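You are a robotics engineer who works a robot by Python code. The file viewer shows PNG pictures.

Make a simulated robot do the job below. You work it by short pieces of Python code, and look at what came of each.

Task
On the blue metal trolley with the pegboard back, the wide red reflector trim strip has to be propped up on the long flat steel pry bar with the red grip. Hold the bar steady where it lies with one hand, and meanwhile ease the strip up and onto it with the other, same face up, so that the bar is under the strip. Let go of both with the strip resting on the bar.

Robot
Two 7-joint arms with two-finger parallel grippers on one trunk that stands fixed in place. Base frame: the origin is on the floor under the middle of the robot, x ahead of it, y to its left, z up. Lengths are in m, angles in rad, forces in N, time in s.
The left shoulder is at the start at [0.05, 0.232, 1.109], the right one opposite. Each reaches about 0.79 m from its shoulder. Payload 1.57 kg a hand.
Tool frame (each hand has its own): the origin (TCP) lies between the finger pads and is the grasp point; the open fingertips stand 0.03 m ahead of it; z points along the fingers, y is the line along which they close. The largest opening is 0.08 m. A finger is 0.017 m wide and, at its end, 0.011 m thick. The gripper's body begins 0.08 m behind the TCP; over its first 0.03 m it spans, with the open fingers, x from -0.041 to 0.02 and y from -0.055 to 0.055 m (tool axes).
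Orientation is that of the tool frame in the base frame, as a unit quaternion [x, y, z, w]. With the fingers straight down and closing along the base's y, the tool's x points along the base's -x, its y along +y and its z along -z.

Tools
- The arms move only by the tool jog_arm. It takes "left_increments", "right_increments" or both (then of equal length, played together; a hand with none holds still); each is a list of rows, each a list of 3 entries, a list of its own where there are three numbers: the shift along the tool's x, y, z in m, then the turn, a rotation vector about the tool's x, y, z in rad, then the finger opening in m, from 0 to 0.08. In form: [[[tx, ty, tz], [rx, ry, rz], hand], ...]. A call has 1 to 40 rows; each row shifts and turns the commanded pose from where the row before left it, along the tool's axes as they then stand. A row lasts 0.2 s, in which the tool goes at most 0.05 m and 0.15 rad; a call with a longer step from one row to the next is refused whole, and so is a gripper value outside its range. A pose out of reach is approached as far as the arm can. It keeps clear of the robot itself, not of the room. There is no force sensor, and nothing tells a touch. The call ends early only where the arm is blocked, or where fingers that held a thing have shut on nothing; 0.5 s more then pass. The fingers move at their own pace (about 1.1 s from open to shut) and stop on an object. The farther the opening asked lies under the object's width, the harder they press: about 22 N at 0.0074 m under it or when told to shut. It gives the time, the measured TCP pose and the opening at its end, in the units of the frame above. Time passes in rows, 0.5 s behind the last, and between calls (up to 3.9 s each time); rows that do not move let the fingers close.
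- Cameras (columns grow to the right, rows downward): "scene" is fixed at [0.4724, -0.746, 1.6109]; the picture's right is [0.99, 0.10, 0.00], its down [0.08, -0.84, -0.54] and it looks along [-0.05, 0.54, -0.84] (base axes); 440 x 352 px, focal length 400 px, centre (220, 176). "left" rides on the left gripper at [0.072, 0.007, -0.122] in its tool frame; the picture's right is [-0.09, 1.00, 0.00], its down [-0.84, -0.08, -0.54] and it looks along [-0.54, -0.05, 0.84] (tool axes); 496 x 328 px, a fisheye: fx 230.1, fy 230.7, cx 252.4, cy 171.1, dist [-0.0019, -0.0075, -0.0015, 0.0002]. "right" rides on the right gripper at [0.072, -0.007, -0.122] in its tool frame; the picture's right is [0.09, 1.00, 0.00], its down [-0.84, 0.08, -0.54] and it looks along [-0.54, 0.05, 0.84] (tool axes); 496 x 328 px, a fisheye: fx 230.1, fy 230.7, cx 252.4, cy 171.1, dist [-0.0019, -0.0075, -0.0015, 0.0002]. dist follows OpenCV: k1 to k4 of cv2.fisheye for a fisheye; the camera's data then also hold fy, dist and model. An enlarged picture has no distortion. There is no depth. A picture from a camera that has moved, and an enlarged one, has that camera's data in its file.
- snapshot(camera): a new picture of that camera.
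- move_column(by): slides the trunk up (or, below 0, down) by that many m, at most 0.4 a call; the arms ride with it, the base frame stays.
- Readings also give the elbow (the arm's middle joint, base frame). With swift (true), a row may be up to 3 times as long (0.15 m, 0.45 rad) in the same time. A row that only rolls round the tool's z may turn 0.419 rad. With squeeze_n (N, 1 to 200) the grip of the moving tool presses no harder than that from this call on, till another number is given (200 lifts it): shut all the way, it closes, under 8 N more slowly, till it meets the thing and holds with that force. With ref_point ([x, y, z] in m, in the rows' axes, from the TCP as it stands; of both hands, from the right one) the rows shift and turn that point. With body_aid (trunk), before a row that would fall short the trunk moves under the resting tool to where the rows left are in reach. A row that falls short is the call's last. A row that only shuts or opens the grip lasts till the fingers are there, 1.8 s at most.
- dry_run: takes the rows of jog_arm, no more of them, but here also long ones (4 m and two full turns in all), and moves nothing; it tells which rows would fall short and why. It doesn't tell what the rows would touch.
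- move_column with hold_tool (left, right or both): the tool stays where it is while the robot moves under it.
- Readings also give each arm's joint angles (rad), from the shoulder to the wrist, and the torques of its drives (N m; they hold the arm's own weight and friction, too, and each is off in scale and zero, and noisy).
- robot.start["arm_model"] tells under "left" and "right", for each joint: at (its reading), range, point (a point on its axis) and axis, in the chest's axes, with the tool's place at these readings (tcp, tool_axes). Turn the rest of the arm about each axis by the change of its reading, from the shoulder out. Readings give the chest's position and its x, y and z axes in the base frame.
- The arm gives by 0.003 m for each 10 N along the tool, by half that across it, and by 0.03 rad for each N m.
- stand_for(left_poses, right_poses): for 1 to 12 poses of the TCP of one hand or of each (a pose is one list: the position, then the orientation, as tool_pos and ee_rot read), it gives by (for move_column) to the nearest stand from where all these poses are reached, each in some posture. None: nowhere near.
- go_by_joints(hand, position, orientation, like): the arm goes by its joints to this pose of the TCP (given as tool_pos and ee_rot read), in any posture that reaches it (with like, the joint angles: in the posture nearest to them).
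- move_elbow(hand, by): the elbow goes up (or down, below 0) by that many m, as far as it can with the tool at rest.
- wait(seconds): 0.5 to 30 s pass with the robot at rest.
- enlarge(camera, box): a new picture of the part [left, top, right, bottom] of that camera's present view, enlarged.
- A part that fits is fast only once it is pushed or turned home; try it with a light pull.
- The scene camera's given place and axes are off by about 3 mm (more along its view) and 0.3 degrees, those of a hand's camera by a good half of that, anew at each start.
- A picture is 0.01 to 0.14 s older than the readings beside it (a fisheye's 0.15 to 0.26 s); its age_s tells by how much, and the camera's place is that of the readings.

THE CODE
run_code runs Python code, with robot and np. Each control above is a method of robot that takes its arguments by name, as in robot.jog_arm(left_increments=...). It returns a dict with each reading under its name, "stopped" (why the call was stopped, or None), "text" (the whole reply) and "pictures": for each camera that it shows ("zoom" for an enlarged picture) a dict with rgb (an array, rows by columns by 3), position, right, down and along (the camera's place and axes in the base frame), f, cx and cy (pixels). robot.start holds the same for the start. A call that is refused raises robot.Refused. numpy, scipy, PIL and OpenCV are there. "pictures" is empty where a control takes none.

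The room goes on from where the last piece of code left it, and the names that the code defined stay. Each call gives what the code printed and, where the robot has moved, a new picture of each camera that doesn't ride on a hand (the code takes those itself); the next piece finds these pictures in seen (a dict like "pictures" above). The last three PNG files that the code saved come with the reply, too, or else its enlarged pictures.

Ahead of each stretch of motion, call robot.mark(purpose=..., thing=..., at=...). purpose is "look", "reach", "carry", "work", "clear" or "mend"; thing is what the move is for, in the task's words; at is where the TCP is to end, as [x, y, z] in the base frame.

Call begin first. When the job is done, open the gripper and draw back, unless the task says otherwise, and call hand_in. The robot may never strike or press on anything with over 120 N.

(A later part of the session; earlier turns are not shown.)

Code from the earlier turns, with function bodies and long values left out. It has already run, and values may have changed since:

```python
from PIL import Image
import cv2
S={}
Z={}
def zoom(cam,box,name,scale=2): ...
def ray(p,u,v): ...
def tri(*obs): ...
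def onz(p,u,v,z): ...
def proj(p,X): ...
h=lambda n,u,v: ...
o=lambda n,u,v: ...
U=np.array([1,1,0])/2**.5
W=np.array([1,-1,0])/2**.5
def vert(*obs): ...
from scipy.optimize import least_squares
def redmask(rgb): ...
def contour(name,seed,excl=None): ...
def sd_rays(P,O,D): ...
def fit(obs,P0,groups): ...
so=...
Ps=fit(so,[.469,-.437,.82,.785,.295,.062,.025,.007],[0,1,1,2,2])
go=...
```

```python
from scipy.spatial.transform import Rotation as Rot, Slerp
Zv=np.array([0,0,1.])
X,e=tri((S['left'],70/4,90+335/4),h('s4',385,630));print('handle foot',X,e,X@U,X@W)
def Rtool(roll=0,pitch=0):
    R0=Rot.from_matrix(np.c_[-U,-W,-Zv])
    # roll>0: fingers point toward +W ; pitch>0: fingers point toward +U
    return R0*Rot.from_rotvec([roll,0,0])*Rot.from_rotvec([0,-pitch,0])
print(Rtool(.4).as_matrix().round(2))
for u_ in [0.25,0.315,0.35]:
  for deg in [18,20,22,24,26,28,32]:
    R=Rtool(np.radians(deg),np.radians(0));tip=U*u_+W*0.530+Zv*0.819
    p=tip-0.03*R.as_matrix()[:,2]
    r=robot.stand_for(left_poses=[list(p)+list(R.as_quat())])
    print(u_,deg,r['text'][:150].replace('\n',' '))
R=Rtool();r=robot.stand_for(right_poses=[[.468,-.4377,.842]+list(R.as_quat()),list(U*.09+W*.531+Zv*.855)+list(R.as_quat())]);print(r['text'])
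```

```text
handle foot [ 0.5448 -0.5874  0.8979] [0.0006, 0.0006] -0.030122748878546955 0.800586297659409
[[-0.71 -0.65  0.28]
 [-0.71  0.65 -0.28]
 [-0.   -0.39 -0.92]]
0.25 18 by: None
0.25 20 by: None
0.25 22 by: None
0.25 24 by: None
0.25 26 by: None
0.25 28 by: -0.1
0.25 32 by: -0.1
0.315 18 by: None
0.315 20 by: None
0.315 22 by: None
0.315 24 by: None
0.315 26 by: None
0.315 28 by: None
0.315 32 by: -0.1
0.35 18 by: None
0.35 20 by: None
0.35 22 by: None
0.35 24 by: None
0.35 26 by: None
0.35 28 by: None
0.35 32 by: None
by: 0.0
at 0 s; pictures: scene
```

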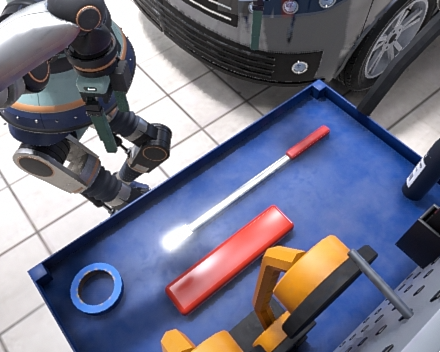

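```python
AM=robot.start['arm_model']
def fk(hand,q):
    m=AM[hand];pts=np.array(m['point']+[m['tcp']]);ax=np.array(m['axis']);T=np.array(m['tool_axes']).T
    for i in range(7):
        R=Rot.from_rotvec(ax[i]/np.linalg.norm(ax[i])*(q[i]-m['at'][i]))
        pts[i+1:]=pts[i]+R.apply(pts[i+1:]-pts[i]);T=R.as_matrix()@T
        if i<6: ax[i+1:]=R.apply(ax[i+1:])
    return pts,T
q=np.array(AM['left']['at'])
for e in [0.035,.1,.2,.3,.4,.5,.6,.7]:
    q[3]=e;p,_=fk('left',q);print(e,np.linalg.norm(p[5]-p[1]).round(4))
st=robot.start
def pose(r,hand): return np.array(r[hand+'_tool_pos']),Rot.from_quat(r[hand+'_ee_rot'])
def row(p0,R0,p1,R1,g): return [R0.inv().apply(p1-p0).tolist(),(R0.inv()*R1).as_rotvec().tolist(),float(g)]
p0,R0=pose(st,'left')
for u_ in [0.25,0.31]:
 for pit in [0,10,20]:
  for deg in [22,24,26,28,30]:
    R=Rtool(np.radians(deg),np.radians(pit));tip=U*u_+W*0.530+Zv*(0.819+0.07)
    p=tip-0.03*R.as_matrix()[:,2]
    r=robot.dry_run(left_increments=[row(p0,R0,p,R,.05)])
    wr=p-0.21*R.as_matrix()[:,2]
    print(u_,pit,deg,np.linalg.norm(wr-[.05,.231,1.109]).round(4),r['text'][:230].replace('\n',' '))
```

```text
0.035 0.5802
0.1 0.5809
0.2 0.5807
0.3 0.579
0.4 0.576
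0.5 0.5715
0.6 0.5655
0.7 0.5582
0.25 0 22 0.5704 left hand would fall short: row 1 (row 1: joint 2 at its end (1 is at the shoulder); short by 0.003 m and 0.0 rad; no clear posture reaches the last pose from here; it does with the tool turned by [-0.192, -0.192, 0.0] rad about t
0.25 0 24 0.5627 every row is in reach
0.25 0 26 0.5552 every row is in reach
0.25 0 28 0.5478 every row is in reach
0.25 0 30 0.5406 every row is in reach
0.25 10 22 0.5695 left hand would fall short: row 1 (row 1: joint 2 at its end (1 is at the shoulder); short by 0.02 m and 0.07 rad; no clear posture reaches the last pose from here; it does with the tool turned by [-0.175, -0.192, -0.035] rad abou
0.25 10 24 0.5619 left hand would fall short: row 1 (row 1: joint 2 at its end (1 is at the shoulder); short by 0.01 m and 0.035 rad; no clear posture reaches the last pose from here; it does with the tool turned by [-0.175, -0.192, -0.035] rad abo
0.25 10 26 0.5545 every row is in reach
0.25 10 28 0.5472 every row is in reach
0.25 10 30 0.5401 every row is in reach
0.25 20 22 0.5744 left hand would fall short: row 1 (row 1: joint 2 at its end (1 is at the shoulder); short by 0.038 m and 0.14 rad; no clear posture reaches the last pose from here; it does with the tool turned by [-0.157, -0.192, -0.087] rad abo
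0.25 20 24 0.5673 left hand would fall short: row 1 (row 1: joint 2 at its end (1 is at the shoulder); short by 0.03 m and 0.105 rad; no clear posture reaches the last pose from here; it does with the tool turned by [-0.157, -0.192, -0.087] rad abo
0.25 20 26 0.5602 left hand would fall short: row 1 (row 1: joint 2 at its end (1 is at the shoulder); short by 0.022 m and 0.087 rad; no clear posture reaches the last pose from here; it does with the tool turned by [-0.14, -0.209, -0.087] rad abo
0.25 20 28 0.5534 left hand would fall short: row 1 (row 1: joint 2 at its end (1 is at the shoulder); short by 0.014 m and 0.052 rad; no clear posture reaches the last pose from here; it does with the tool turned by [-0.14, -0.209, -0.087] rad abo
0.25 20 30 0.5466 left hand would fall short: row 1 (row 1: joint 2 at its end (1 is at the shoulder); short by 0.006 m and 0.017 rad; no clear posture reaches the last pose from here; it does with the tool turned by [-0.14, -0.209, -0.07] rad abou
0.31 0 22 0.5789 every row is in reach
0.31 0 24 0.5713 every row is in reach
0.31 0 26 0.5639 every row is in reach
0.31 0 28 0.5566 every row is in reach
0.31 0 30 0.5495 every row is in reach
0.31 10 22 0.5737 left hand would fall short: row 1 (row 1: joint 2 at its end (1 is at the shoulder); short by 0.005 m and 0.017 rad; no clear posture reaches the last pose from here; it does with the tool turned by [-0.175, -0.192, -0.035] rad ab
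0.31 10 24 0.5662 every row is in reach
0.31 10 26 0.5588 every row is in reach
0.31 10 28 0.5516 every row is in reach
0.31 10 30 0.5445 every row is in reach
0.31 20 22 0.5743 left hand would fall short: row 1 (row 1: joint 2 at its end (1 is at the shoulder); short by 0.018 m and 0.07 rad; no clear posture reaches the last pose from here; it does with the tool turned by [-0.157, -0.192, -0.087] rad abo
0.31 20 24 0.5672 left hand would fall short: row 1 (row 1: joint 2 at its end (1 is at the shoulder); short by 0.008 m and 0.035 rad; no clear posture reaches the last pose from here; it does with the tool turned by [-0.157, -0.192, -0.087] rad ab
0.31 20 26 0.5602 every row is in reach
0.31 20 28 0.5533 every row is in reach
0.31 20 30 0.5466 every row is in reach
at 0 s; pictures: scene
```

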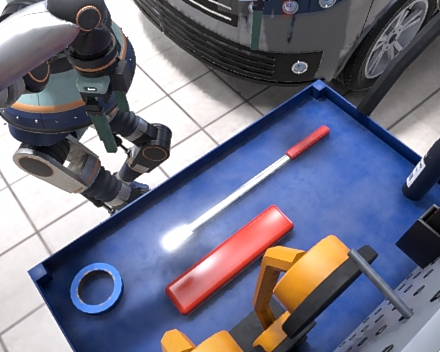

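```python
def ease(n):
    t=np.arange(1,n+1)/n; return 0.35*t+0.65*(3*t**2-2*t**3)
def seg(p0,R0,g0,p1,R1,g1,n,ctrl=None):
    out=[];sl=Slerp([0,1],Rot.concatenate([R0,R1]))
    for s in np.clip(ease(n),0,1):
        p=p0+(p1-p0)*s if ctrl is None else (1-s)**2*p0+2*s*(1-s)*ctrl+s*s*p1
        out.append((p,sl(s),g0+(g1-g0)*s))
    return out
def rows(p0,R0,pts):
    out=[]
    for p,R,g in pts: out.append(row(p0,R0,p,R,g));p0,R0=p,R
    return out
def show(r):
    for hd in['left','right']:
        p,R=pose(r,hd);tip=p+.03*R.as_matrix()[:,2]
        print(hd,p,'tip uwz',np.round([tip@U,tip@W,tip[2]],4),'rot',(Rtool().inv()*R).as_rotvec().round(3),'g',r[hd+'_grip_width'],'q',r[hd+'_joint angles'],'tq',r[hd+'_joint torques'],'el',r[hd+'_elbow'])
    print(r['stopped'],r['chest position'],r['time_s'])
RL=Rtool(np.radians(24),np.radians(2));RR=Rtool()
zl=RL.as_matrix()[:,2]
pL=U*0.315+W*0.526+Zv*0.862-0.03*zl
pR=np.array([.468,-.4377,0.905])
def plan(r,dz=0):
    a,A=pose(r,'left');b,B=pose(r,'right');l=pL+Zv*dz;rr=pR+Zv*dz
    cl=l*0.8+a*0.2;cl[2]=a[2]-.02;cr=rr*.85+b*.15;cr[2]=b[2]-.02
    return dict(left_increments=rows(a,A,seg(a,A,.08,l,RL,.044,10,cl)),right_increments=rows(b,B,seg(b,B,.08,rr,RR,.08,10,cr)))
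t=robot.dry_run(**plan(st,0.07))['text'];print(t)
if 'every row' in t:
    robot.mark(purpose='reach',thing='pry bar (left hand) and red reflector trim strip (right hand)',at=pL.tolist())
    r=robot.move_column(by=-0.07);show(r)
    r=robot.jog_arm(**plan(r));show(r)
    for c in ['left','right']:
        S[c+'2']=p=robot.snapshot(camera=c)['pictures'][c]
        im=Image.fromarray(p['rgb']); im.resize((im.width*2,im.height*2),Image.LANCZOS).save(c+'.png')
```

```text
right hand would fall short: row 5, 6, 7, 8, 9, 10 (row 5: joint 1, 6, 7 at its end (1 is at the shoulder); short by 0.008 m and 0.017 rad; another posture of the arm reaches the last pose; with body_aid the robot looks for a place from which the rows are in reach)
at 0 s; pictures: scene
```

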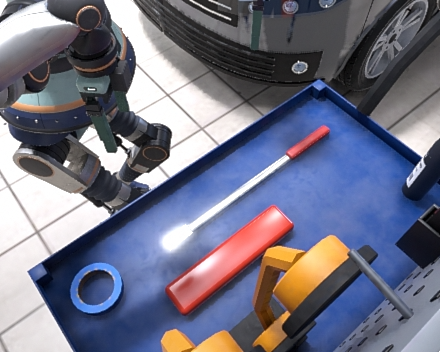

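```python
def ik(hand,p,R,q0,cz,w=0.002):
    rg=np.array(AM[hand]['range']);q0=np.clip(q0,rg[:,0]+.02,rg[:,1]-.02)
    def res(q):
        P,T=fk(hand,q);return np.r_[P[7]+[0,0,cz]-p,0.3*(Rot.from_matrix(T).inv()*R).as_rotvec(),w*(q-q0)]
    s=least_squares(res,q0,bounds=(rg[:,0]+.01,rg[:,1]-.01));P,_=fk(hand,s.x)
    return s.x.round(2),np.linalg.norm(s.fun[:6]).round(4),(P[3]+[0,0,cz]).round(3)
RRf=RR*Rot.from_rotvec([0,0,np.pi])
rng=np.random.default_rng(0)
for nm,R in [('a',RR),('flip',RRf)]:
    print(nm,ik('right',np.array([.468,-.4377,.845]),R,np.array(AM['right']['at']),1.04))
    rg=np.array(AM['right']['range'])
    for i in range(10):
        s=ik('right',np.array([.468,-.4377,.845]),R,rng.uniform(rg[:,0],rg[:,1]),1.04)
        if s[1]<.002: print('   ',s)
print('left',ik('left',pL-Zv*.043,RL,np.array(AM['left']['at']),1.04))
b,B=pose(st,'right')
for dz in [0.07,0.04,0]:
  for nm,R in [('a',RR),('flip',RRf)]:
    rr=pR+Zv*dz;cr=rr*.85+b*.15;cr[2]=b[2]-.02
    pts=seg(b,B,.08,rr,R,.08,22,cr)+[(rr-Zv*.06,R,.08),(U*.07+W*.53+Zv*(.875+dz),R,.08)]
    print(dz,nm,robot.dry_run(right_increments=rows(b,B,pts))['text'])
```

```text
a (array([-0.8 ,  2.14,  0.51,  1.9 , -1.57,  1.11, -2.99]), np.float64(0.1175), array([ 0.182, -0.475,  1.144]))
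    (array([ 2.24,  0.98, -2.56,  1.42, -1.14,  1.26,  2.54]), np.float64(0.0002), array([ 0.196, -0.471,  1.135]))
    (array([ 2.24,  0.12,  2.56,  1.42, -2.66, -0.94, -1.55]), np.float64(0.0001), array([ 0.288, -0.277,  1.208]))
    (array([ 1.82, -0.21,  1.88,  1.42, -1.86, -1.37, -1.93]), np.float64(0.0), array([ 0.334, -0.191,  1.107]))
    (array([-0.98,  2.1 ,  0.74,  1.42, -1.23,  1.33,  2.57]), np.float64(0.0), array([ 0.192, -0.479,  1.117]))
    (array([ 0.93,  0.94, -0.5 ,  1.42, -2.05,  2.  ,  2.52]), np.float64(0.0001), array([ 0.205, -0.464,  0.946]))
    (array([ 0.93,  0.94, -0.5 ,  1.42,  1.09, -2.  , -0.62]), np.float64(0.0001), array([ 0.205, -0.465,  0.946]))
    (array([ 0.93,  0.94, -0.5 ,  1.42,  1.09, -2.  , -0.62]), np.float64(0.0001), array([ 0.205, -0.465,  0.946]))
flip (array([-0.75,  2.44,  0.12,  1.42, -0.7 ,  1.02, -0.8 ]), np.float64(0.0), array([ 0.218, -0.421,  1.192]))
    (array([ 1.52,  1.15, -1.45,  1.42, -1.6 ,  1.64, -0.52]), np.float64(0.0001), array([ 0.188, -0.493,  1.035]))
    (array([-1.04,  2.08,  0.84,  1.42, -1.28,  1.37, -0.56]), np.float64(0.0001), array([ 0.191, -0.483,  1.107]))
    (array([ 1.93, -0.16,  2.03,  1.42,  1.14,  1.26, -1.89]), np.float64(0.0), array([ 0.328, -0.202,  1.135]))
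    (array([ 2.24,  0.98, -2.56,  1.42, -1.14,  1.26, -0.6 ]), np.float64(0.0001), array([ 0.196, -0.471,  1.135]))
    (array([ 1.21, -0.12,  0.99,  1.42,  2.05,  2.  , -1.87]), np.float64(0.0), array([ 0.329, -0.213,  0.946]))
left (array([ 1.53, -0.32, -1.47,  0.57,  1.38, -1.19,  1.69]), np.float64(0.0), array([0.324, 0.122, 1.032]))
0.07 a right hand would fall short: row 11, 12, 13, 14, 15, 16, 17, 18, 19, 20, 21, 22, 23, 24 (row 11: joint 1, 7 at its end (1 is at the shoulder); short by 0.007 m and 0.017 rad; another posture of the arm reaches the last pose; with body_aid the robot looks for a place from which the rows are in reach)
0.07 flip every row is in reach
0.04 a right hand would fall short: row 11, 12, 13, 14, 15, 16, 17, 18, 19, 20, 21, 22, 23, 24 (row 11: joint 1, 7 at its end (1 is at the shoulder); short by 0.008 m and 0.017 rad; another posture of the arm reaches the last pose; with body_aid the robot looks for a place from which the rows are in reach)
0.04 flip every row is in reach
0 a right hand would fall short: row 11, 12, 13, 14, 15, 16, 17, 18, 19, 20, 21, 22, 23, 24 (row 11: joint 1, 7 at its end (1 is at the shoulder); short by 0.008 m and 0.017 rad; another posture of the arm reaches the last pose; with body_aid the robot looks for a place from which the rows are in reach)
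0 flip every row is in reach
at 0 s; pictures: scene
```

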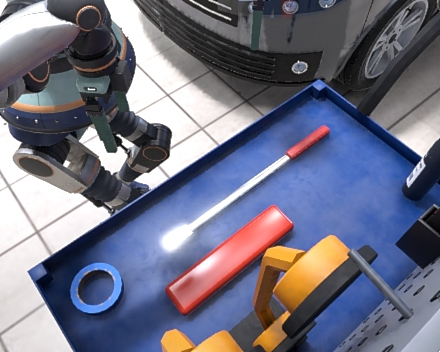

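```python
RR=RRf
def plan(r,dz=0,extra=False):
    a,A=pose(r,'left');b,B=pose(r,'right');l=pL+Zv*dz;rr=pR+Zv*dz
    cl=l*0.8+a*0.2;cl[2]=a[2]-.02;cr=rr*.85+b*.15;cr[2]=b[2]-.02
    Lp=seg(a,A,.08,l,RL,.044,22,cl);Rp=seg(b,B,.08,rr,RR,.08,22,cr)
    if extra:
        Lp+=[(l-Zv*.043+W*.004,RL,.03)]*2;Rp+=[(rr-Zv*.062,RR,.08),(U*.07+W*.53+Zv*(.855+dz),RR,.08)]
    return dict(left_increments=rows(a,A,Lp),right_increments=rows(b,B,Rp))
t=robot.dry_run(**plan(st,0.07,True))['text'];print(t)
def snap(k):
    for c in ['left','right']:
        S[c+k]=p=robot.snapshot(camera=c)['pictures'][c]
        im=Image.fromarray(p['rgb']); im.resize((im.width*2,im.height*2),Image.LANCZOS).save(c+'.png')
if 'every row' in t:
    robot.mark(purpose='reach',thing='pry bar and red reflector trim strip',at=pL.tolist())
    r=robot.move_column(by=-0.07);show(r)
    r=robot.jog_arm(**plan(r));show(r)
    snap('2')
```

```text
every row is in reach
left [ 0.4778 -0.0037  0.9933] tip uwz [0.3352 0.3405 0.9633] rot [0.002 0.001 0.783] g 0.0798 q [1.798, 0.045, -1.323, 1.098, 1.663, -1.901, 1.096] tq [12.25, 1.87, 3.0, 0.2, 0.1, -0.11, 0.06] el [0.3368, 0.2263, 1.1104]
right [ 0.2527 -0.3235  1.0272] tip uwz [-0.0501  0.4074  0.9972] rot [0.    0.    0.785] g 0.0799 q [0.209, 1.976, 0.408, 2.199, -0.864, 1.789, -2.391] tq [2.59, 6.14, 2.78, -3.12, -0.06, -0.1, 0.05] el [0.0449, -0.4977, 1.1622]
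None [-0.0006, 0.0002, 1.0379] 1.4
left [ 0.5843 -0.1435  0.8885] tip uwz [0.3128 0.5267 0.8611] rot [ 0.416 -0.035 -0.008] g 0.044 q [1.625, -0.332, -1.461, 0.545, 1.443, -1.251, 1.677] tq [12.94, 1.46, 1.54, 0.56, 0.05, 0.17, 0.03] el [0.3204, 0.1195, 1.0579]
right [ 0.4705 -0.4367  0.9057] tip uwz [0.0238 0.6415 0.8757] rot [ 4.000e-03 -2.000e-03  3.138e+00] g 0.0799 q [-0.661, 2.36, 0.271, 1.377, -0.838, 1.239, -0.733] tq [10.03, 5.17, 3.0, -3.48, 0.0, -0.04, -0.04] el [0.1921, -0.4346, 1.1931]
None [-0.0006, 0.0002, 1.0381] 6.5
at 7 s; pictures: scene, left.png, right.png
```

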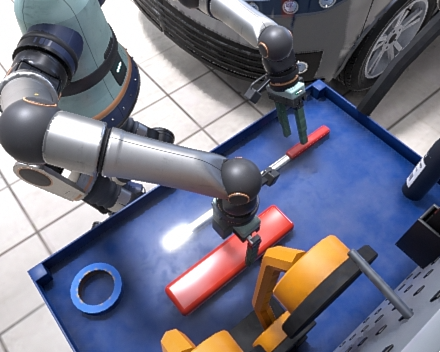

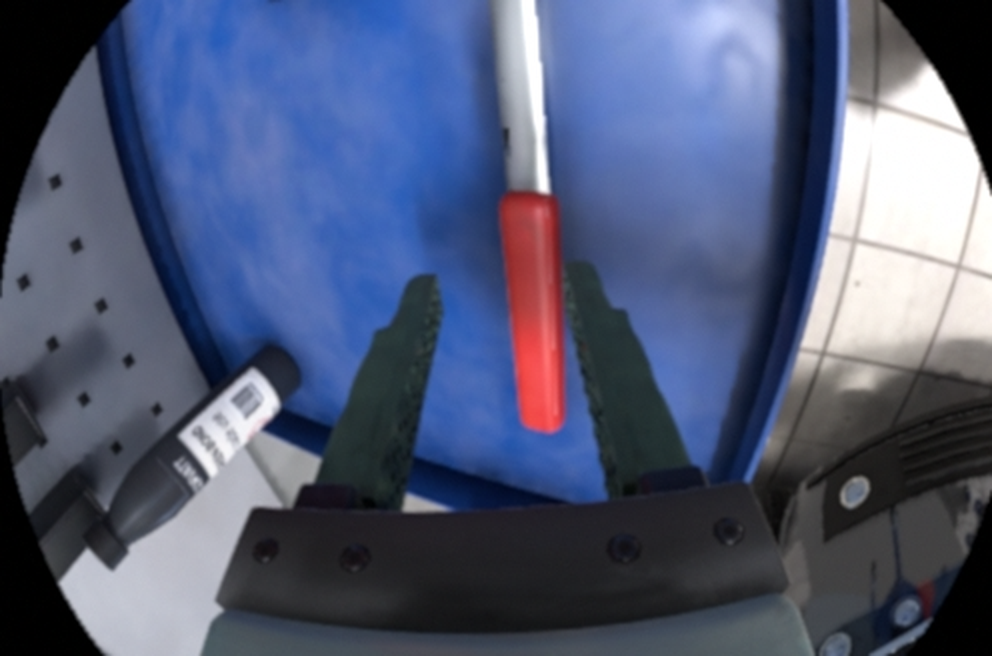

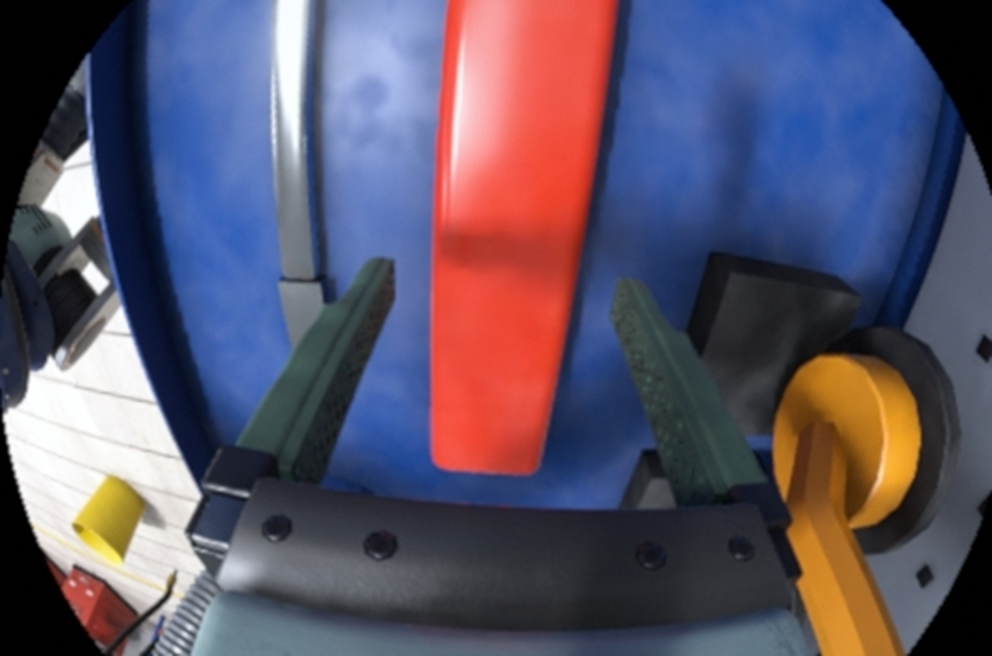

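```python
r2=r
zoom('left',[190,75,340,225],'l5')
zoom('right',[150,40,360,250],'r6')
zoom('right',[125,115,205,185],'r7')
```

```text
l5 (496, 496, 3) {'position': array([ 0.492 , -0.1582,  0.9942]), 'right': array([-0.5793,  0.7102, -0.4   ]), 'down': array([0.4641, 0.6908, 0.5544]), 'along': array([ 0.6701,  0.1354, -0.7298]), 'f': 685.0, 'cx': 202.8, 'cy': 322.3, 'age_s': 0.171}
r6 (496, 496, 3) {'position': array([ 0.5138, -0.3804,  1.026 ]), 'right': array([ 0.7701, -0.6379,  0.0016]), 'down': array([-0.5358, -0.6454,  0.5445]), 'along': array([-0.3462, -0.4201, -0.8389]), 'f': 441.2, 'cx': 240.4, 'cy': 317.6, 'age_s': 0.194}
r7 (496, 496, 3) {'position': array([ 0.5138, -0.3804,  1.026 ]), 'right': array([ 0.7701, -0.6379,  0.0016]), 'down': array([-0.5358, -0.6454,  0.5445]), 'along': array([-0.3462, -0.4201, -0.8389]), 'f': 1167.4, 'cx': 740.1, 'cy': 371.0, 'age_s': 0.194}
at 7 s; pictures: l5.png, r6.png, r7.png
```

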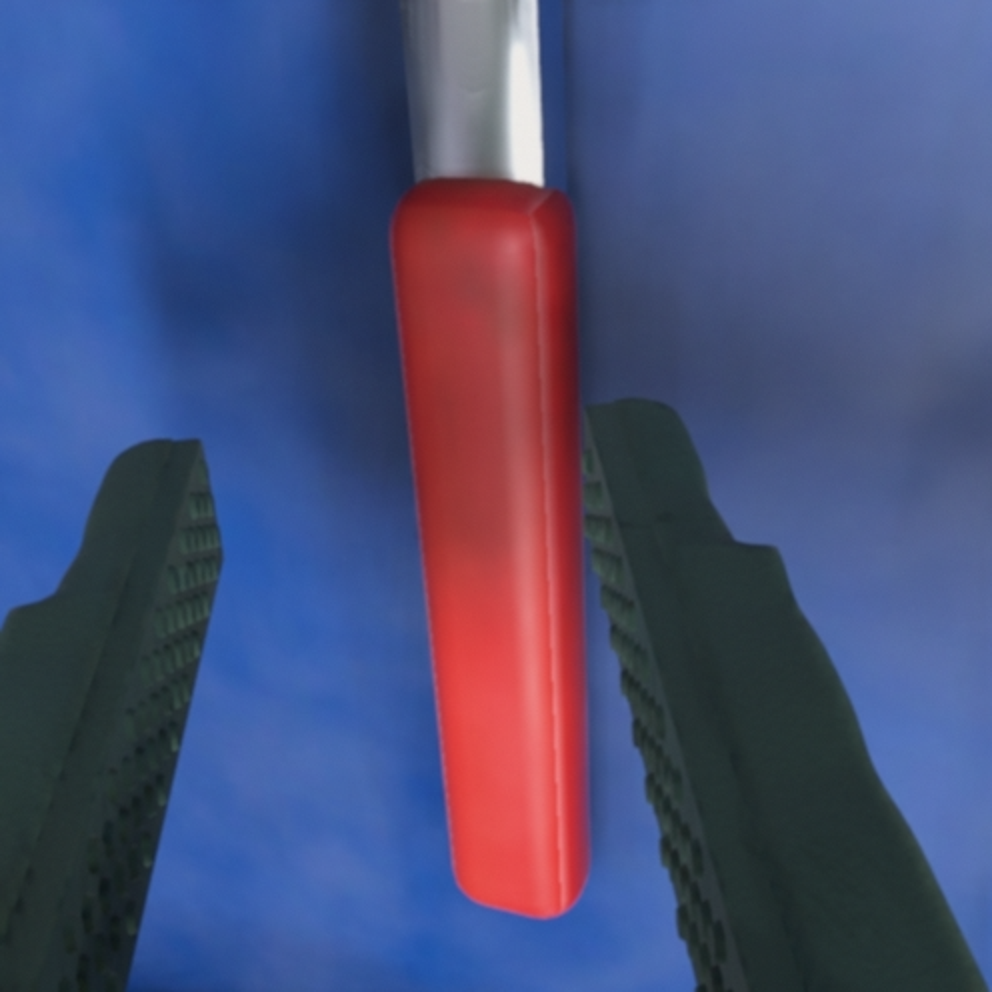

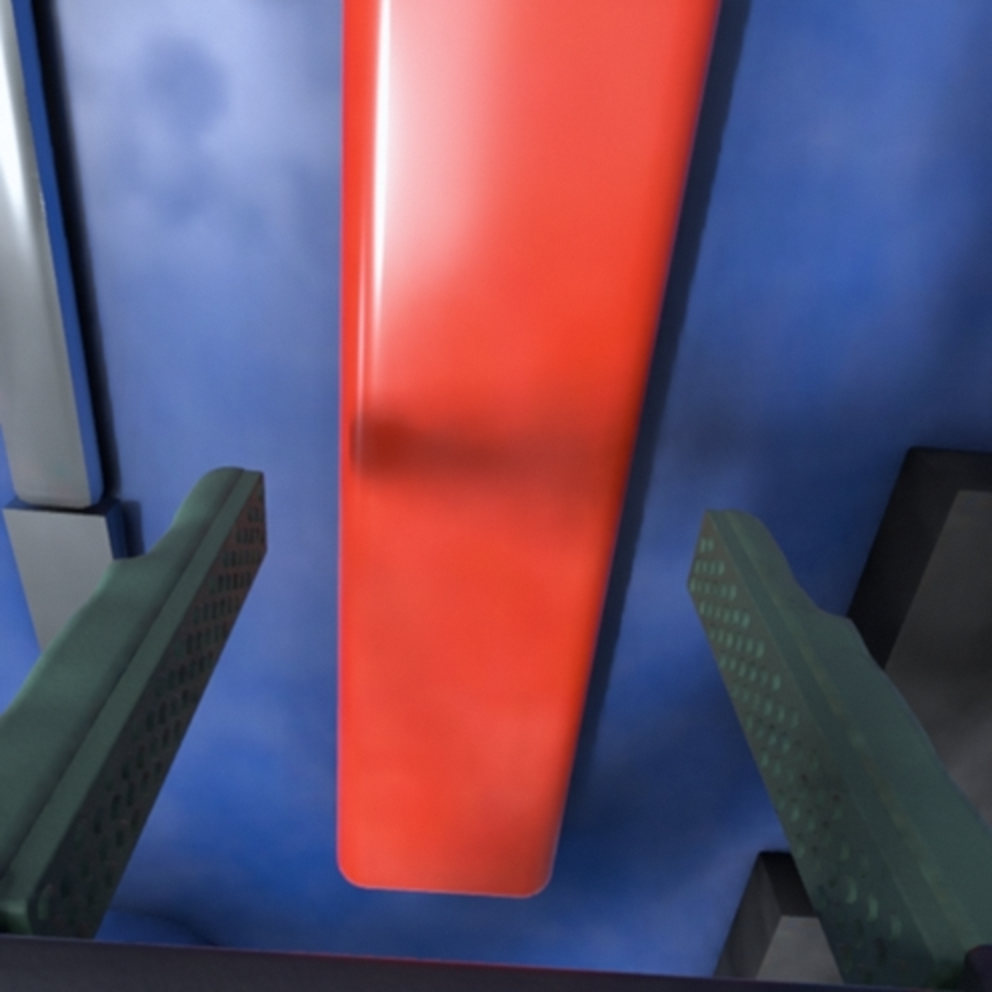

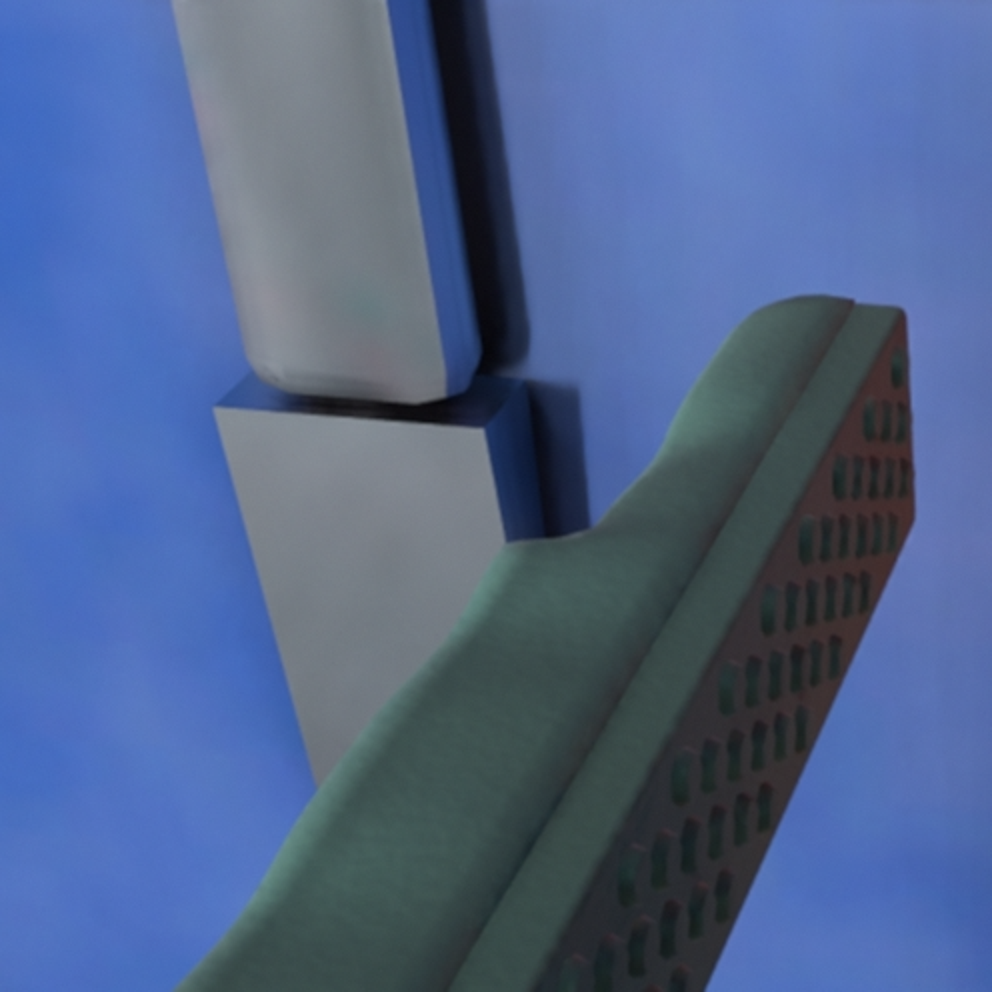

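```python
zoom('scene',[262,105,337,165],'s5')
zoom('left',[195,85,315,170],'l6')
zoom('right',[290,115,350,175],'r8')
```

```text
s5 (352, 440, 3) {'position': array([ 0.4724, -0.746 ,  1.6109]), 'right': array([0.9949, 0.1006, 0.    ]), 'down': array([ 0.0848, -0.8386, -0.538 ]), 'along': array([-0.0541,  0.5353, -0.8429]), 'f': 2348.4, 'cx': -246.4, 'cy': 416.5, 'age_s': 0.024}
l6 (496, 496, 3) {'position': array([ 0.492 , -0.1582,  0.9942]), 'right': array([-0.5793,  0.7102, -0.4   ]), 'down': array([0.4641, 0.6908, 0.5544]), 'along': array([ 0.6701,  0.1354, -0.7298]), 'f': 883.3, 'cx': 236.6, 'cy': 427.6, 'age_s': 0.171}
r8 (496, 496, 3) {'position': array([ 0.5138, -0.3804,  1.026 ]), 'right': array([ 0.7701, -0.6379,  0.0016]), 'down': array([-0.5358, -0.6454,  0.5445]), 'along': array([-0.3462, -0.4201, -0.8389]), 'f': 1667.4, 'cx': -275.1, 'cy': 454.0, 'age_s': 0.194}
at 7 s; pictures: s5.png, l6.png, r8.png
```

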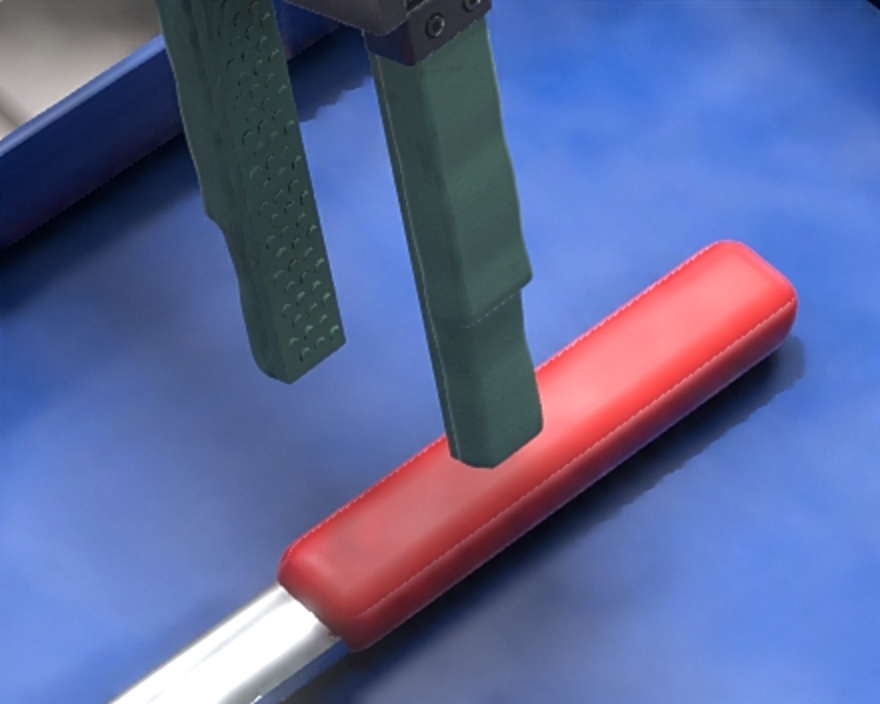

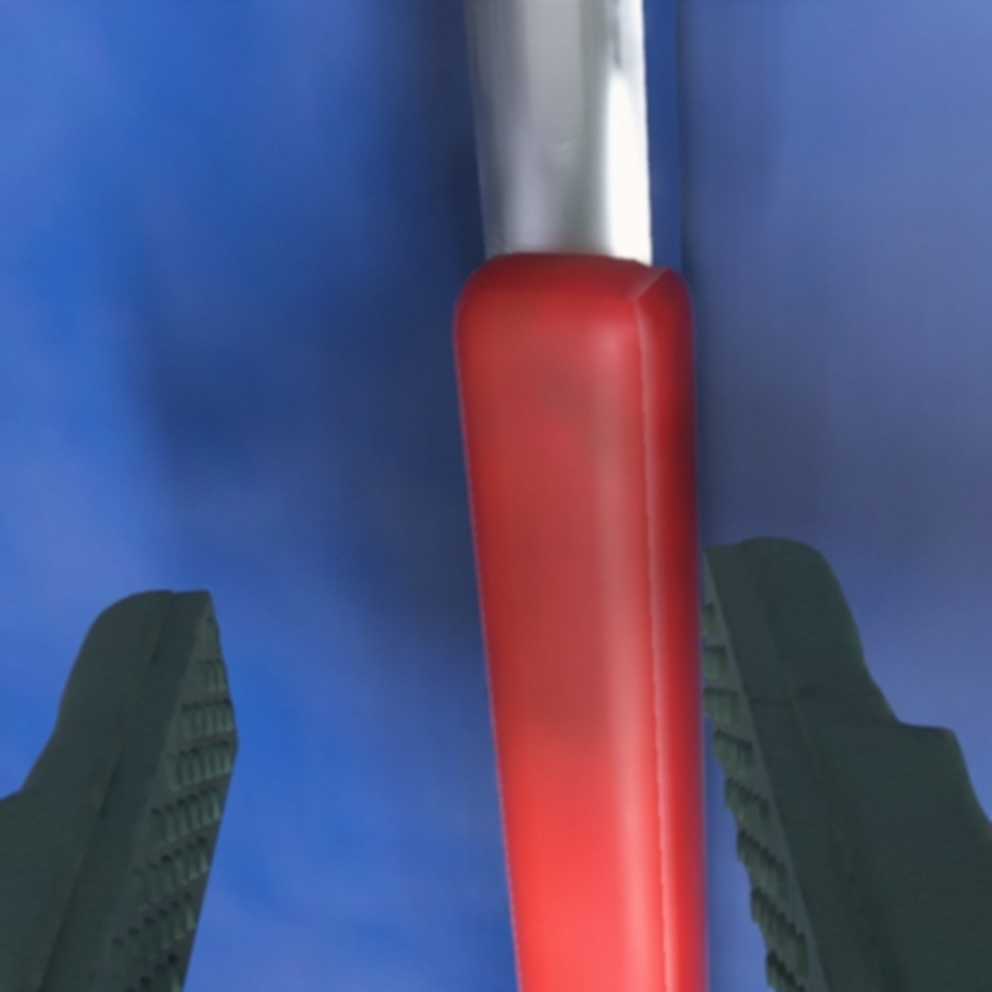

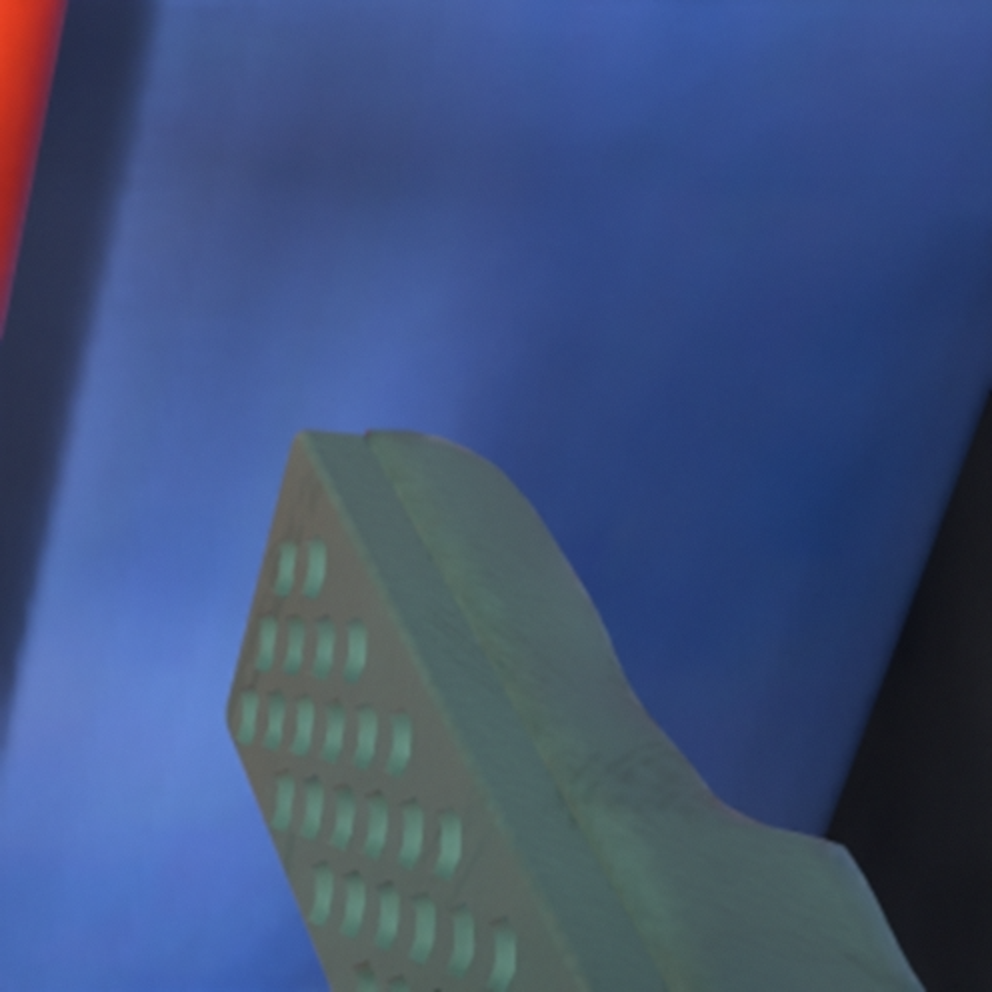

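```python
def contour2(name,seed,thr=8):
    p=Z[name];a=p['rgb'].astype(float);m=(cv2.GaussianBlur(a[...,0]-a[...,1],(0,0),.6)>np.maximum(12,0.25*cv2.dilate(a[...,0]-a[...,1],np.ones((7,7))))).astype(np.uint8)
    cs,_=cv2.findContours(m,cv2.RETR_EXTERNAL,cv2.CHAIN_APPROX_NONE)
    c=np.vstack([c[:,0] for c in cs if any(cv2.pointPolygonTest(c,s,False)>0 for s in seed)])
    b=cv2.GaussianBlur(a,(0,0),1)
    blue=cv2.dilate(((b[...,2]-b[...,0]>15)&(b[...,2]-b[...,1]>8)).astype(np.uint8),np.ones((9,9)))
    bad=cv2.dilate((((b[...,1]-b[...,2]>-2)&(b[...,1]-b[...,0]>8))|(b[...,1]-b[...,2]>35)).astype(np.uint8),np.ones((11,11)))
    k=(blue[c[:,1],c[:,0]]>0)&(bad[c[:,1],c[:,0]]==0)&(c.min(1)>3)&(c[:,0]<m.shape[1]-4)&(c[:,1]<m.shape[0]-4)
    c=c[k];return c[np.linspace(0,len(c)-1,45).astype(int)].astype(float)
view={'s1':0,'s2':0,'s3':0,'s5':0,'l1':1,'l2':1,'l3':1,'l4':1,'r1':2,'r2':2,'r3':2,'r4':2,'r5':2,'l5':3,'l6':3,'r6':4,'r7':4,'r8':4}
camof=[0,1,2,1,2];rep=['s1','l1','r1','l5','r6']
def bundle(obs):
    V=[];D=[]
    for n,c in obs:
        for u,v in c: V.append(view[n]);D.append(ray(Z[n],u,v)[1])
    return np.array(V),np.array(D)
sB=bundle([(n,contour2(n,s)) for n,s in [('s1',[(300,100)]),('r2',[(200,250)]),('r3',[(150,250)]),('l3',[(200,250)]),('l1',[(200,420)]),('r6',[(240,300)])]])
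gB=bundle([(n,contour2(n,s)) for n,s in [('s2',[(250,165)]),('s5',[(350,160),(190,280)]),('r4',[(220,260)]),('l2',[(380,330),(170,205)]),('l5',[(250,300)]),('l6',[(290,300)])]])
H=lambda u,v:[(u/2-.25,v/2-.25)]
PO={'C':[('r5',H(611,504)),('l4',H(527,462)),('s3',[(223,107)]),('r7',H(215,406))],
'D':[('r5',H(461,629)),('l4',H(512,577)),('s3',[(254,144)]),('r7',H(485,428))],
'Cb':[('r5',H(622,466)),('l4',H(584,466)),('r7',H(256,366))],
'A':[('r5',H(255,114)),('l4',H(180,221)),('s3',[(121,183)])],
'B':[('r5',H(104,255)),('l4',H(176,351)),('s3',[(157,224)])]}
PB={k:bundle(v) for k,v in PO.items()}
F=[('left',1,1,'l6',H(704,548)),('left',1,1,'s5',H(289,383)),('left',-1,1,'s5',H(345,343)),('left',1,-1,'l6',H(209,591)),('left',-1,-1,'l6',H(238,742)),('right',1,-1,'r7',H(904,308)),('right',-1,-1,'r7',H(914,520)),('right',1,1,'r8',H(300,431)),('right',-1,1,'r8',H(227,715))]
FB=bundle([(f[3],f[4]) for f in F])
def res(x):
    cam=x[:18].reshape(3,6);pn=x[18:48].reshape(5,6);ps=x[48:56];pg=x[56:64];pts=x[64:79].reshape(5,3);fg=x[79:82]
    Os=[];Rs=[]
    for i in range(5):
        p=Z[rep[i]];M=np.c_[p['right'],p['down'],p['along']];c=cam[camof[i]]
        Os.append(p['position']+M@c[:3]+pn[i,:3]);Rs.append(Rot.from_rotvec(M@c[3:]+pn[i,3:]).as_matrix())
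    Os=np.array(Os);Rs=np.array(Rs)
    g=lambda B:(Os[B[0]],np.einsum('nij,nj->ni',Rs[B[0]],B[1]))
    out=[sd_rays(ps,*g(sB))/.0008,sd_rays(pg,*g(gB))/.0008]
    for X,B in zip(pts,PB.values()):
        O,D=g(B);out.append(np.cross(X-O,D).ravel()/.0004)
    O,D=g(FB);X=np.array([pose(r2,f[0])[0]+pose(r2,f[0])[1].apply([f[1]*(.0085+fg[0]),f[2]*(r2[f[0]+'_grip_width']/2+fg[1]),.03+fg[2]]) for f in F])
    out.append(np.cross(X-O,D).ravel()/.0004)
    out+=[(cam/np.array([[.003,.003,.005,.005,.005,.005]]+[[.0018]*3+[.003]*3]*2)).ravel(),(pn/np.array([.0004]*3+[.002]*3)).ravel(),fg/.001]
    return np.concatenate(out)
x0=np.r_[np.zeros(48),Ps[:8],[.628,-.121,.818,.785,.138,.027,.018,.005],np.ravel([[.3614,-.3727,.8151],[.3799,-.3913,.816],[.3614,-.3727,.807],[.3184,-.4162,.81],[.3377,-.435,.81]]),np.zeros(3)]
s=least_squares(lambda y:res(x0+y*.001),np.zeros(82),loss='soft_l1',jac=lambda y:np.array([(res(x0+(y+e*.02)*.001)-res(x0+(y-e*.02)*.001))/.04 for e in np.eye(82)]).T,max_nfev=25)
x=x0+s.x*.001;uw=lambda X:np.round([X[:3]@U,X[:3]@W,X[2]],4)
print('cam',x[:18].reshape(3,6).round(4));print('strip',uw(x[48:51]),x[51:56].round(4));print('grip',uw(x[56:59]),x[59:64].round(4))
for k,X in zip(PB,x[64:79].reshape(5,3)):print(k,uw(X))
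print(x[79:].round(4),np.std(s.fun));print(np.sqrt(np.diag(np.linalg.inv(s.jac.T@s.jac)))[48:79].round(2))
```

```text
cam [[ 0.0006  0.001  -0.0006 -0.0008  0.0006  0.0024]
 [ 0.0007 -0.0017 -0.0016  0.0011 -0.0015  0.0008]
 [ 0.0004 -0.0013 -0.0007  0.0001 -0.0014  0.0014]]
strip [0.0189 0.6426 0.8197] [0.7845 0.3003 0.0702 0.0295 0.0102]
grip [0.3601 0.5329 0.814 ] [0.7841 0.1398 0.0265 0.0196 0.0087]
C [-0.0106  0.5197  0.8154]
D [-0.0107  0.5457  0.8155]
Cb [-0.0108  0.5194  0.8046]
A [-0.0713  0.5194  0.8101]
B [-0.0711  0.5463  0.8096]
[-0.0004  0.0008 -0.0003] 4.778030134792295
[0.4  0.36 0.99 1.67 0.64 0.37 0.73 0.66 0.44 0.37 0.95 2.2  0.85 0.46
 0.96 0.8  0.5  0.38 1.04 0.48 0.37 1.04 0.61 0.44 1.16 0.61 0.48 1.13
 0.62 0.53 1.17]
at 7 s; pictures: none, as the robot has not moved
```

```python
f=s.fun
print([np.round(np.median(np.abs(f[i*45:(i+1)*45])),1) for i in range(12)],[int((np.abs(f[i*45:(i+1)*45])>2.5).sum()) for i in range(12)])
keep=np.abs(f)<2.5;keep[540:]=True
rs=lambda y:res(x0+y*.001)[keep]
s2=least_squares(rs,s.x,loss='soft_l1',jac=lambda y:np.array([(rs(y+e*.02)-rs(y-e*.02))/.04 for e in np.eye(82)]).T,max_nfev=25)
x=x0+s2.x*.001
print('cam',x[:18].reshape(3,6).round(4));print('strip',uw(x[48:51]),x[51:56].round(4));print('grip',uw(x[56:59]),x[59:64].round(4))
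for k,X in zip(PB,x[64:79].reshape(5,3)):print(k,uw(X))
print(x[79:].round(4),np.std(s2.fun))
```

```text
[np.float64(0.3), np.float64(0.1), np.float64(0.1), np.float64(0.2), np.float64(0.5), np.float64(0.2), np.float64(0.2), np.float64(0.2), np.float64(0.1), np.float64(0.1), np.float64(0.1), np.float64(0.1)] [5, 0, 0, 0, 0, 0, 1, 1, 1, 0, 0, 0]
cam [[ 0.0008  0.0004 -0.0014 -0.0015  0.0003  0.0024]
 [ 0.0007 -0.0018 -0.0017  0.001  -0.0013  0.001 ]
 [ 0.0005 -0.0014 -0.0008  0.0001 -0.0013  0.0017]]
strip [0.0189 0.6426 0.8194] [0.784  0.3006 0.0702 0.0295 0.0102]
grip [0.3602 0.533  0.8138] [0.7839 0.14   0.0264 0.02   0.0087]
C [-0.0107  0.5197  0.8151]
D [-0.0107  0.5457  0.8152]
Cb [-0.0109  0.5193  0.8043]
A [-0.0715  0.5193  0.8098]
B [-0.0712  0.5463  0.8093]
[-0.0004  0.0008 -0.0002] 0.39289458185142373
at 7 s; pictures: none, as the robot has not moved
```

```python
P=lambda u,w,z:U*u+W*w+Zv*z
a,A=pose(r2,'left');b,B=pose(r2,'right')
gL=P(.316,.5325,.815)-.03*zl
l=gL-.003*zl;gR=P(.019,.6426,.840)
Lp=seg(a,A,.044,l,RL,.036,7,l-.035*zl);Rp=seg(b,B,.08,gR,RR,.08,7,gR+Zv*.045)
kw=dict(left_increments=rows(a,A,Lp),right_increments=rows(b,B,Rp))
for p,R,g in Lp: print(uw(p+R.apply([0,-g/2,.03])),uw(p+R.apply([0,g/2,.03])))
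t=robot.dry_run(**kw)['text'];print(t)
if 'every row' in t:
    robot.mark(purpose='reach',thing='pry bar and red reflector trim strip',at=l.tolist())
    r=robot.jog_arm(**kw);show(r)
    zoom('left',[195,85,315,170],'l7');zoom('right',[150,40,360,250],'r9');zoom('scene',[262,115,337,175],'s6')
```

```text
[0.3131 0.5451 0.8677] [0.3131 0.5054 0.8502]
[0.3136 0.5428 0.8633] [0.3136 0.5043 0.8462]
[0.3142 0.5414 0.8567] [0.3142 0.5042 0.8402]
[0.3148 0.5416 0.8482] [0.3148 0.5057 0.8323]
[0.3153 0.5433 0.839 ] [0.3153 0.5087 0.8236]
[0.3157 0.5458 0.8305] [0.3157 0.5122 0.8156]
[0.3159 0.5477 0.8251] [0.3159 0.5148 0.8104]
every row is in reach
left [ 0.591  -0.1421  0.8446] tip uwz [0.3185 0.5305 0.8172] rot [ 0.416 -0.035 -0.006] g 0.0349 q [1.539, -0.361, -1.473, 0.468, 1.407, -1.18, 1.628] tq [13.81, 0.55, 0.96, 0.88, 0.11, 0.14, 0.06] el [0.3178, 0.1086, 1.032]
right [ 0.4678 -0.4395  0.8382] tip uwz [0.0199 0.6415 0.8082] rot [6.000e-03 2.000e-03 3.138e+00] g 0.0799 q [-0.785, 2.332, 0.257, 1.419, -0.876, 1.079, -0.716] tq [10.29, 4.73, 2.98, -3.03, 0.05, -0.03, 0.0] el [0.2083, -0.4429, 1.1728]
None [-0.0006, 0.0002, 1.0381] 8.5
l7 (496, 496, 3) {'position': array([ 0.4992, -0.1571,  0.95  ]), 'right': array([-0.5778,  0.7118, -0.3994]), 'down': array([0.4676, 0.6897, 0.5528]), 'along': array([ 0.669 ,  0.1326, -0.7313]), 'f': 883.3, 'cx': 236.6, 'cy': 427.6, 'age_s': 0.17}
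r9 (496, 496, 3) {'position': array([ 0.5123, -0.3825,  0.9595]), 'right': array([ 7.700e-01, -6.381e-01,  1.000e-04]), 'down': array([-0.5352, -0.6459,  0.5444]), 'along': array([-0.3473, -0.4192, -0.8389]), 'f': 441.2, 'cx': 240.4, 'cy': 317.6, 'age_s': 0.193}
s6 (352, 440, 3) {'position': array([ 0.4724, -0.746 ,  1.6109]), 'right': array([0.9949, 0.1006, 0.    ]), 'down': array([ 0.0848, -0.8386, -0.538 ]), 'along': array([-0.0541,  0.5353, -0.8429]), 'f': 2348.4, 'cx': -246.4, 'cy': 357.9, 'age_s': 0.023}
at 9 s; pictures: scene, l7.png, r9.png, s6.png
```

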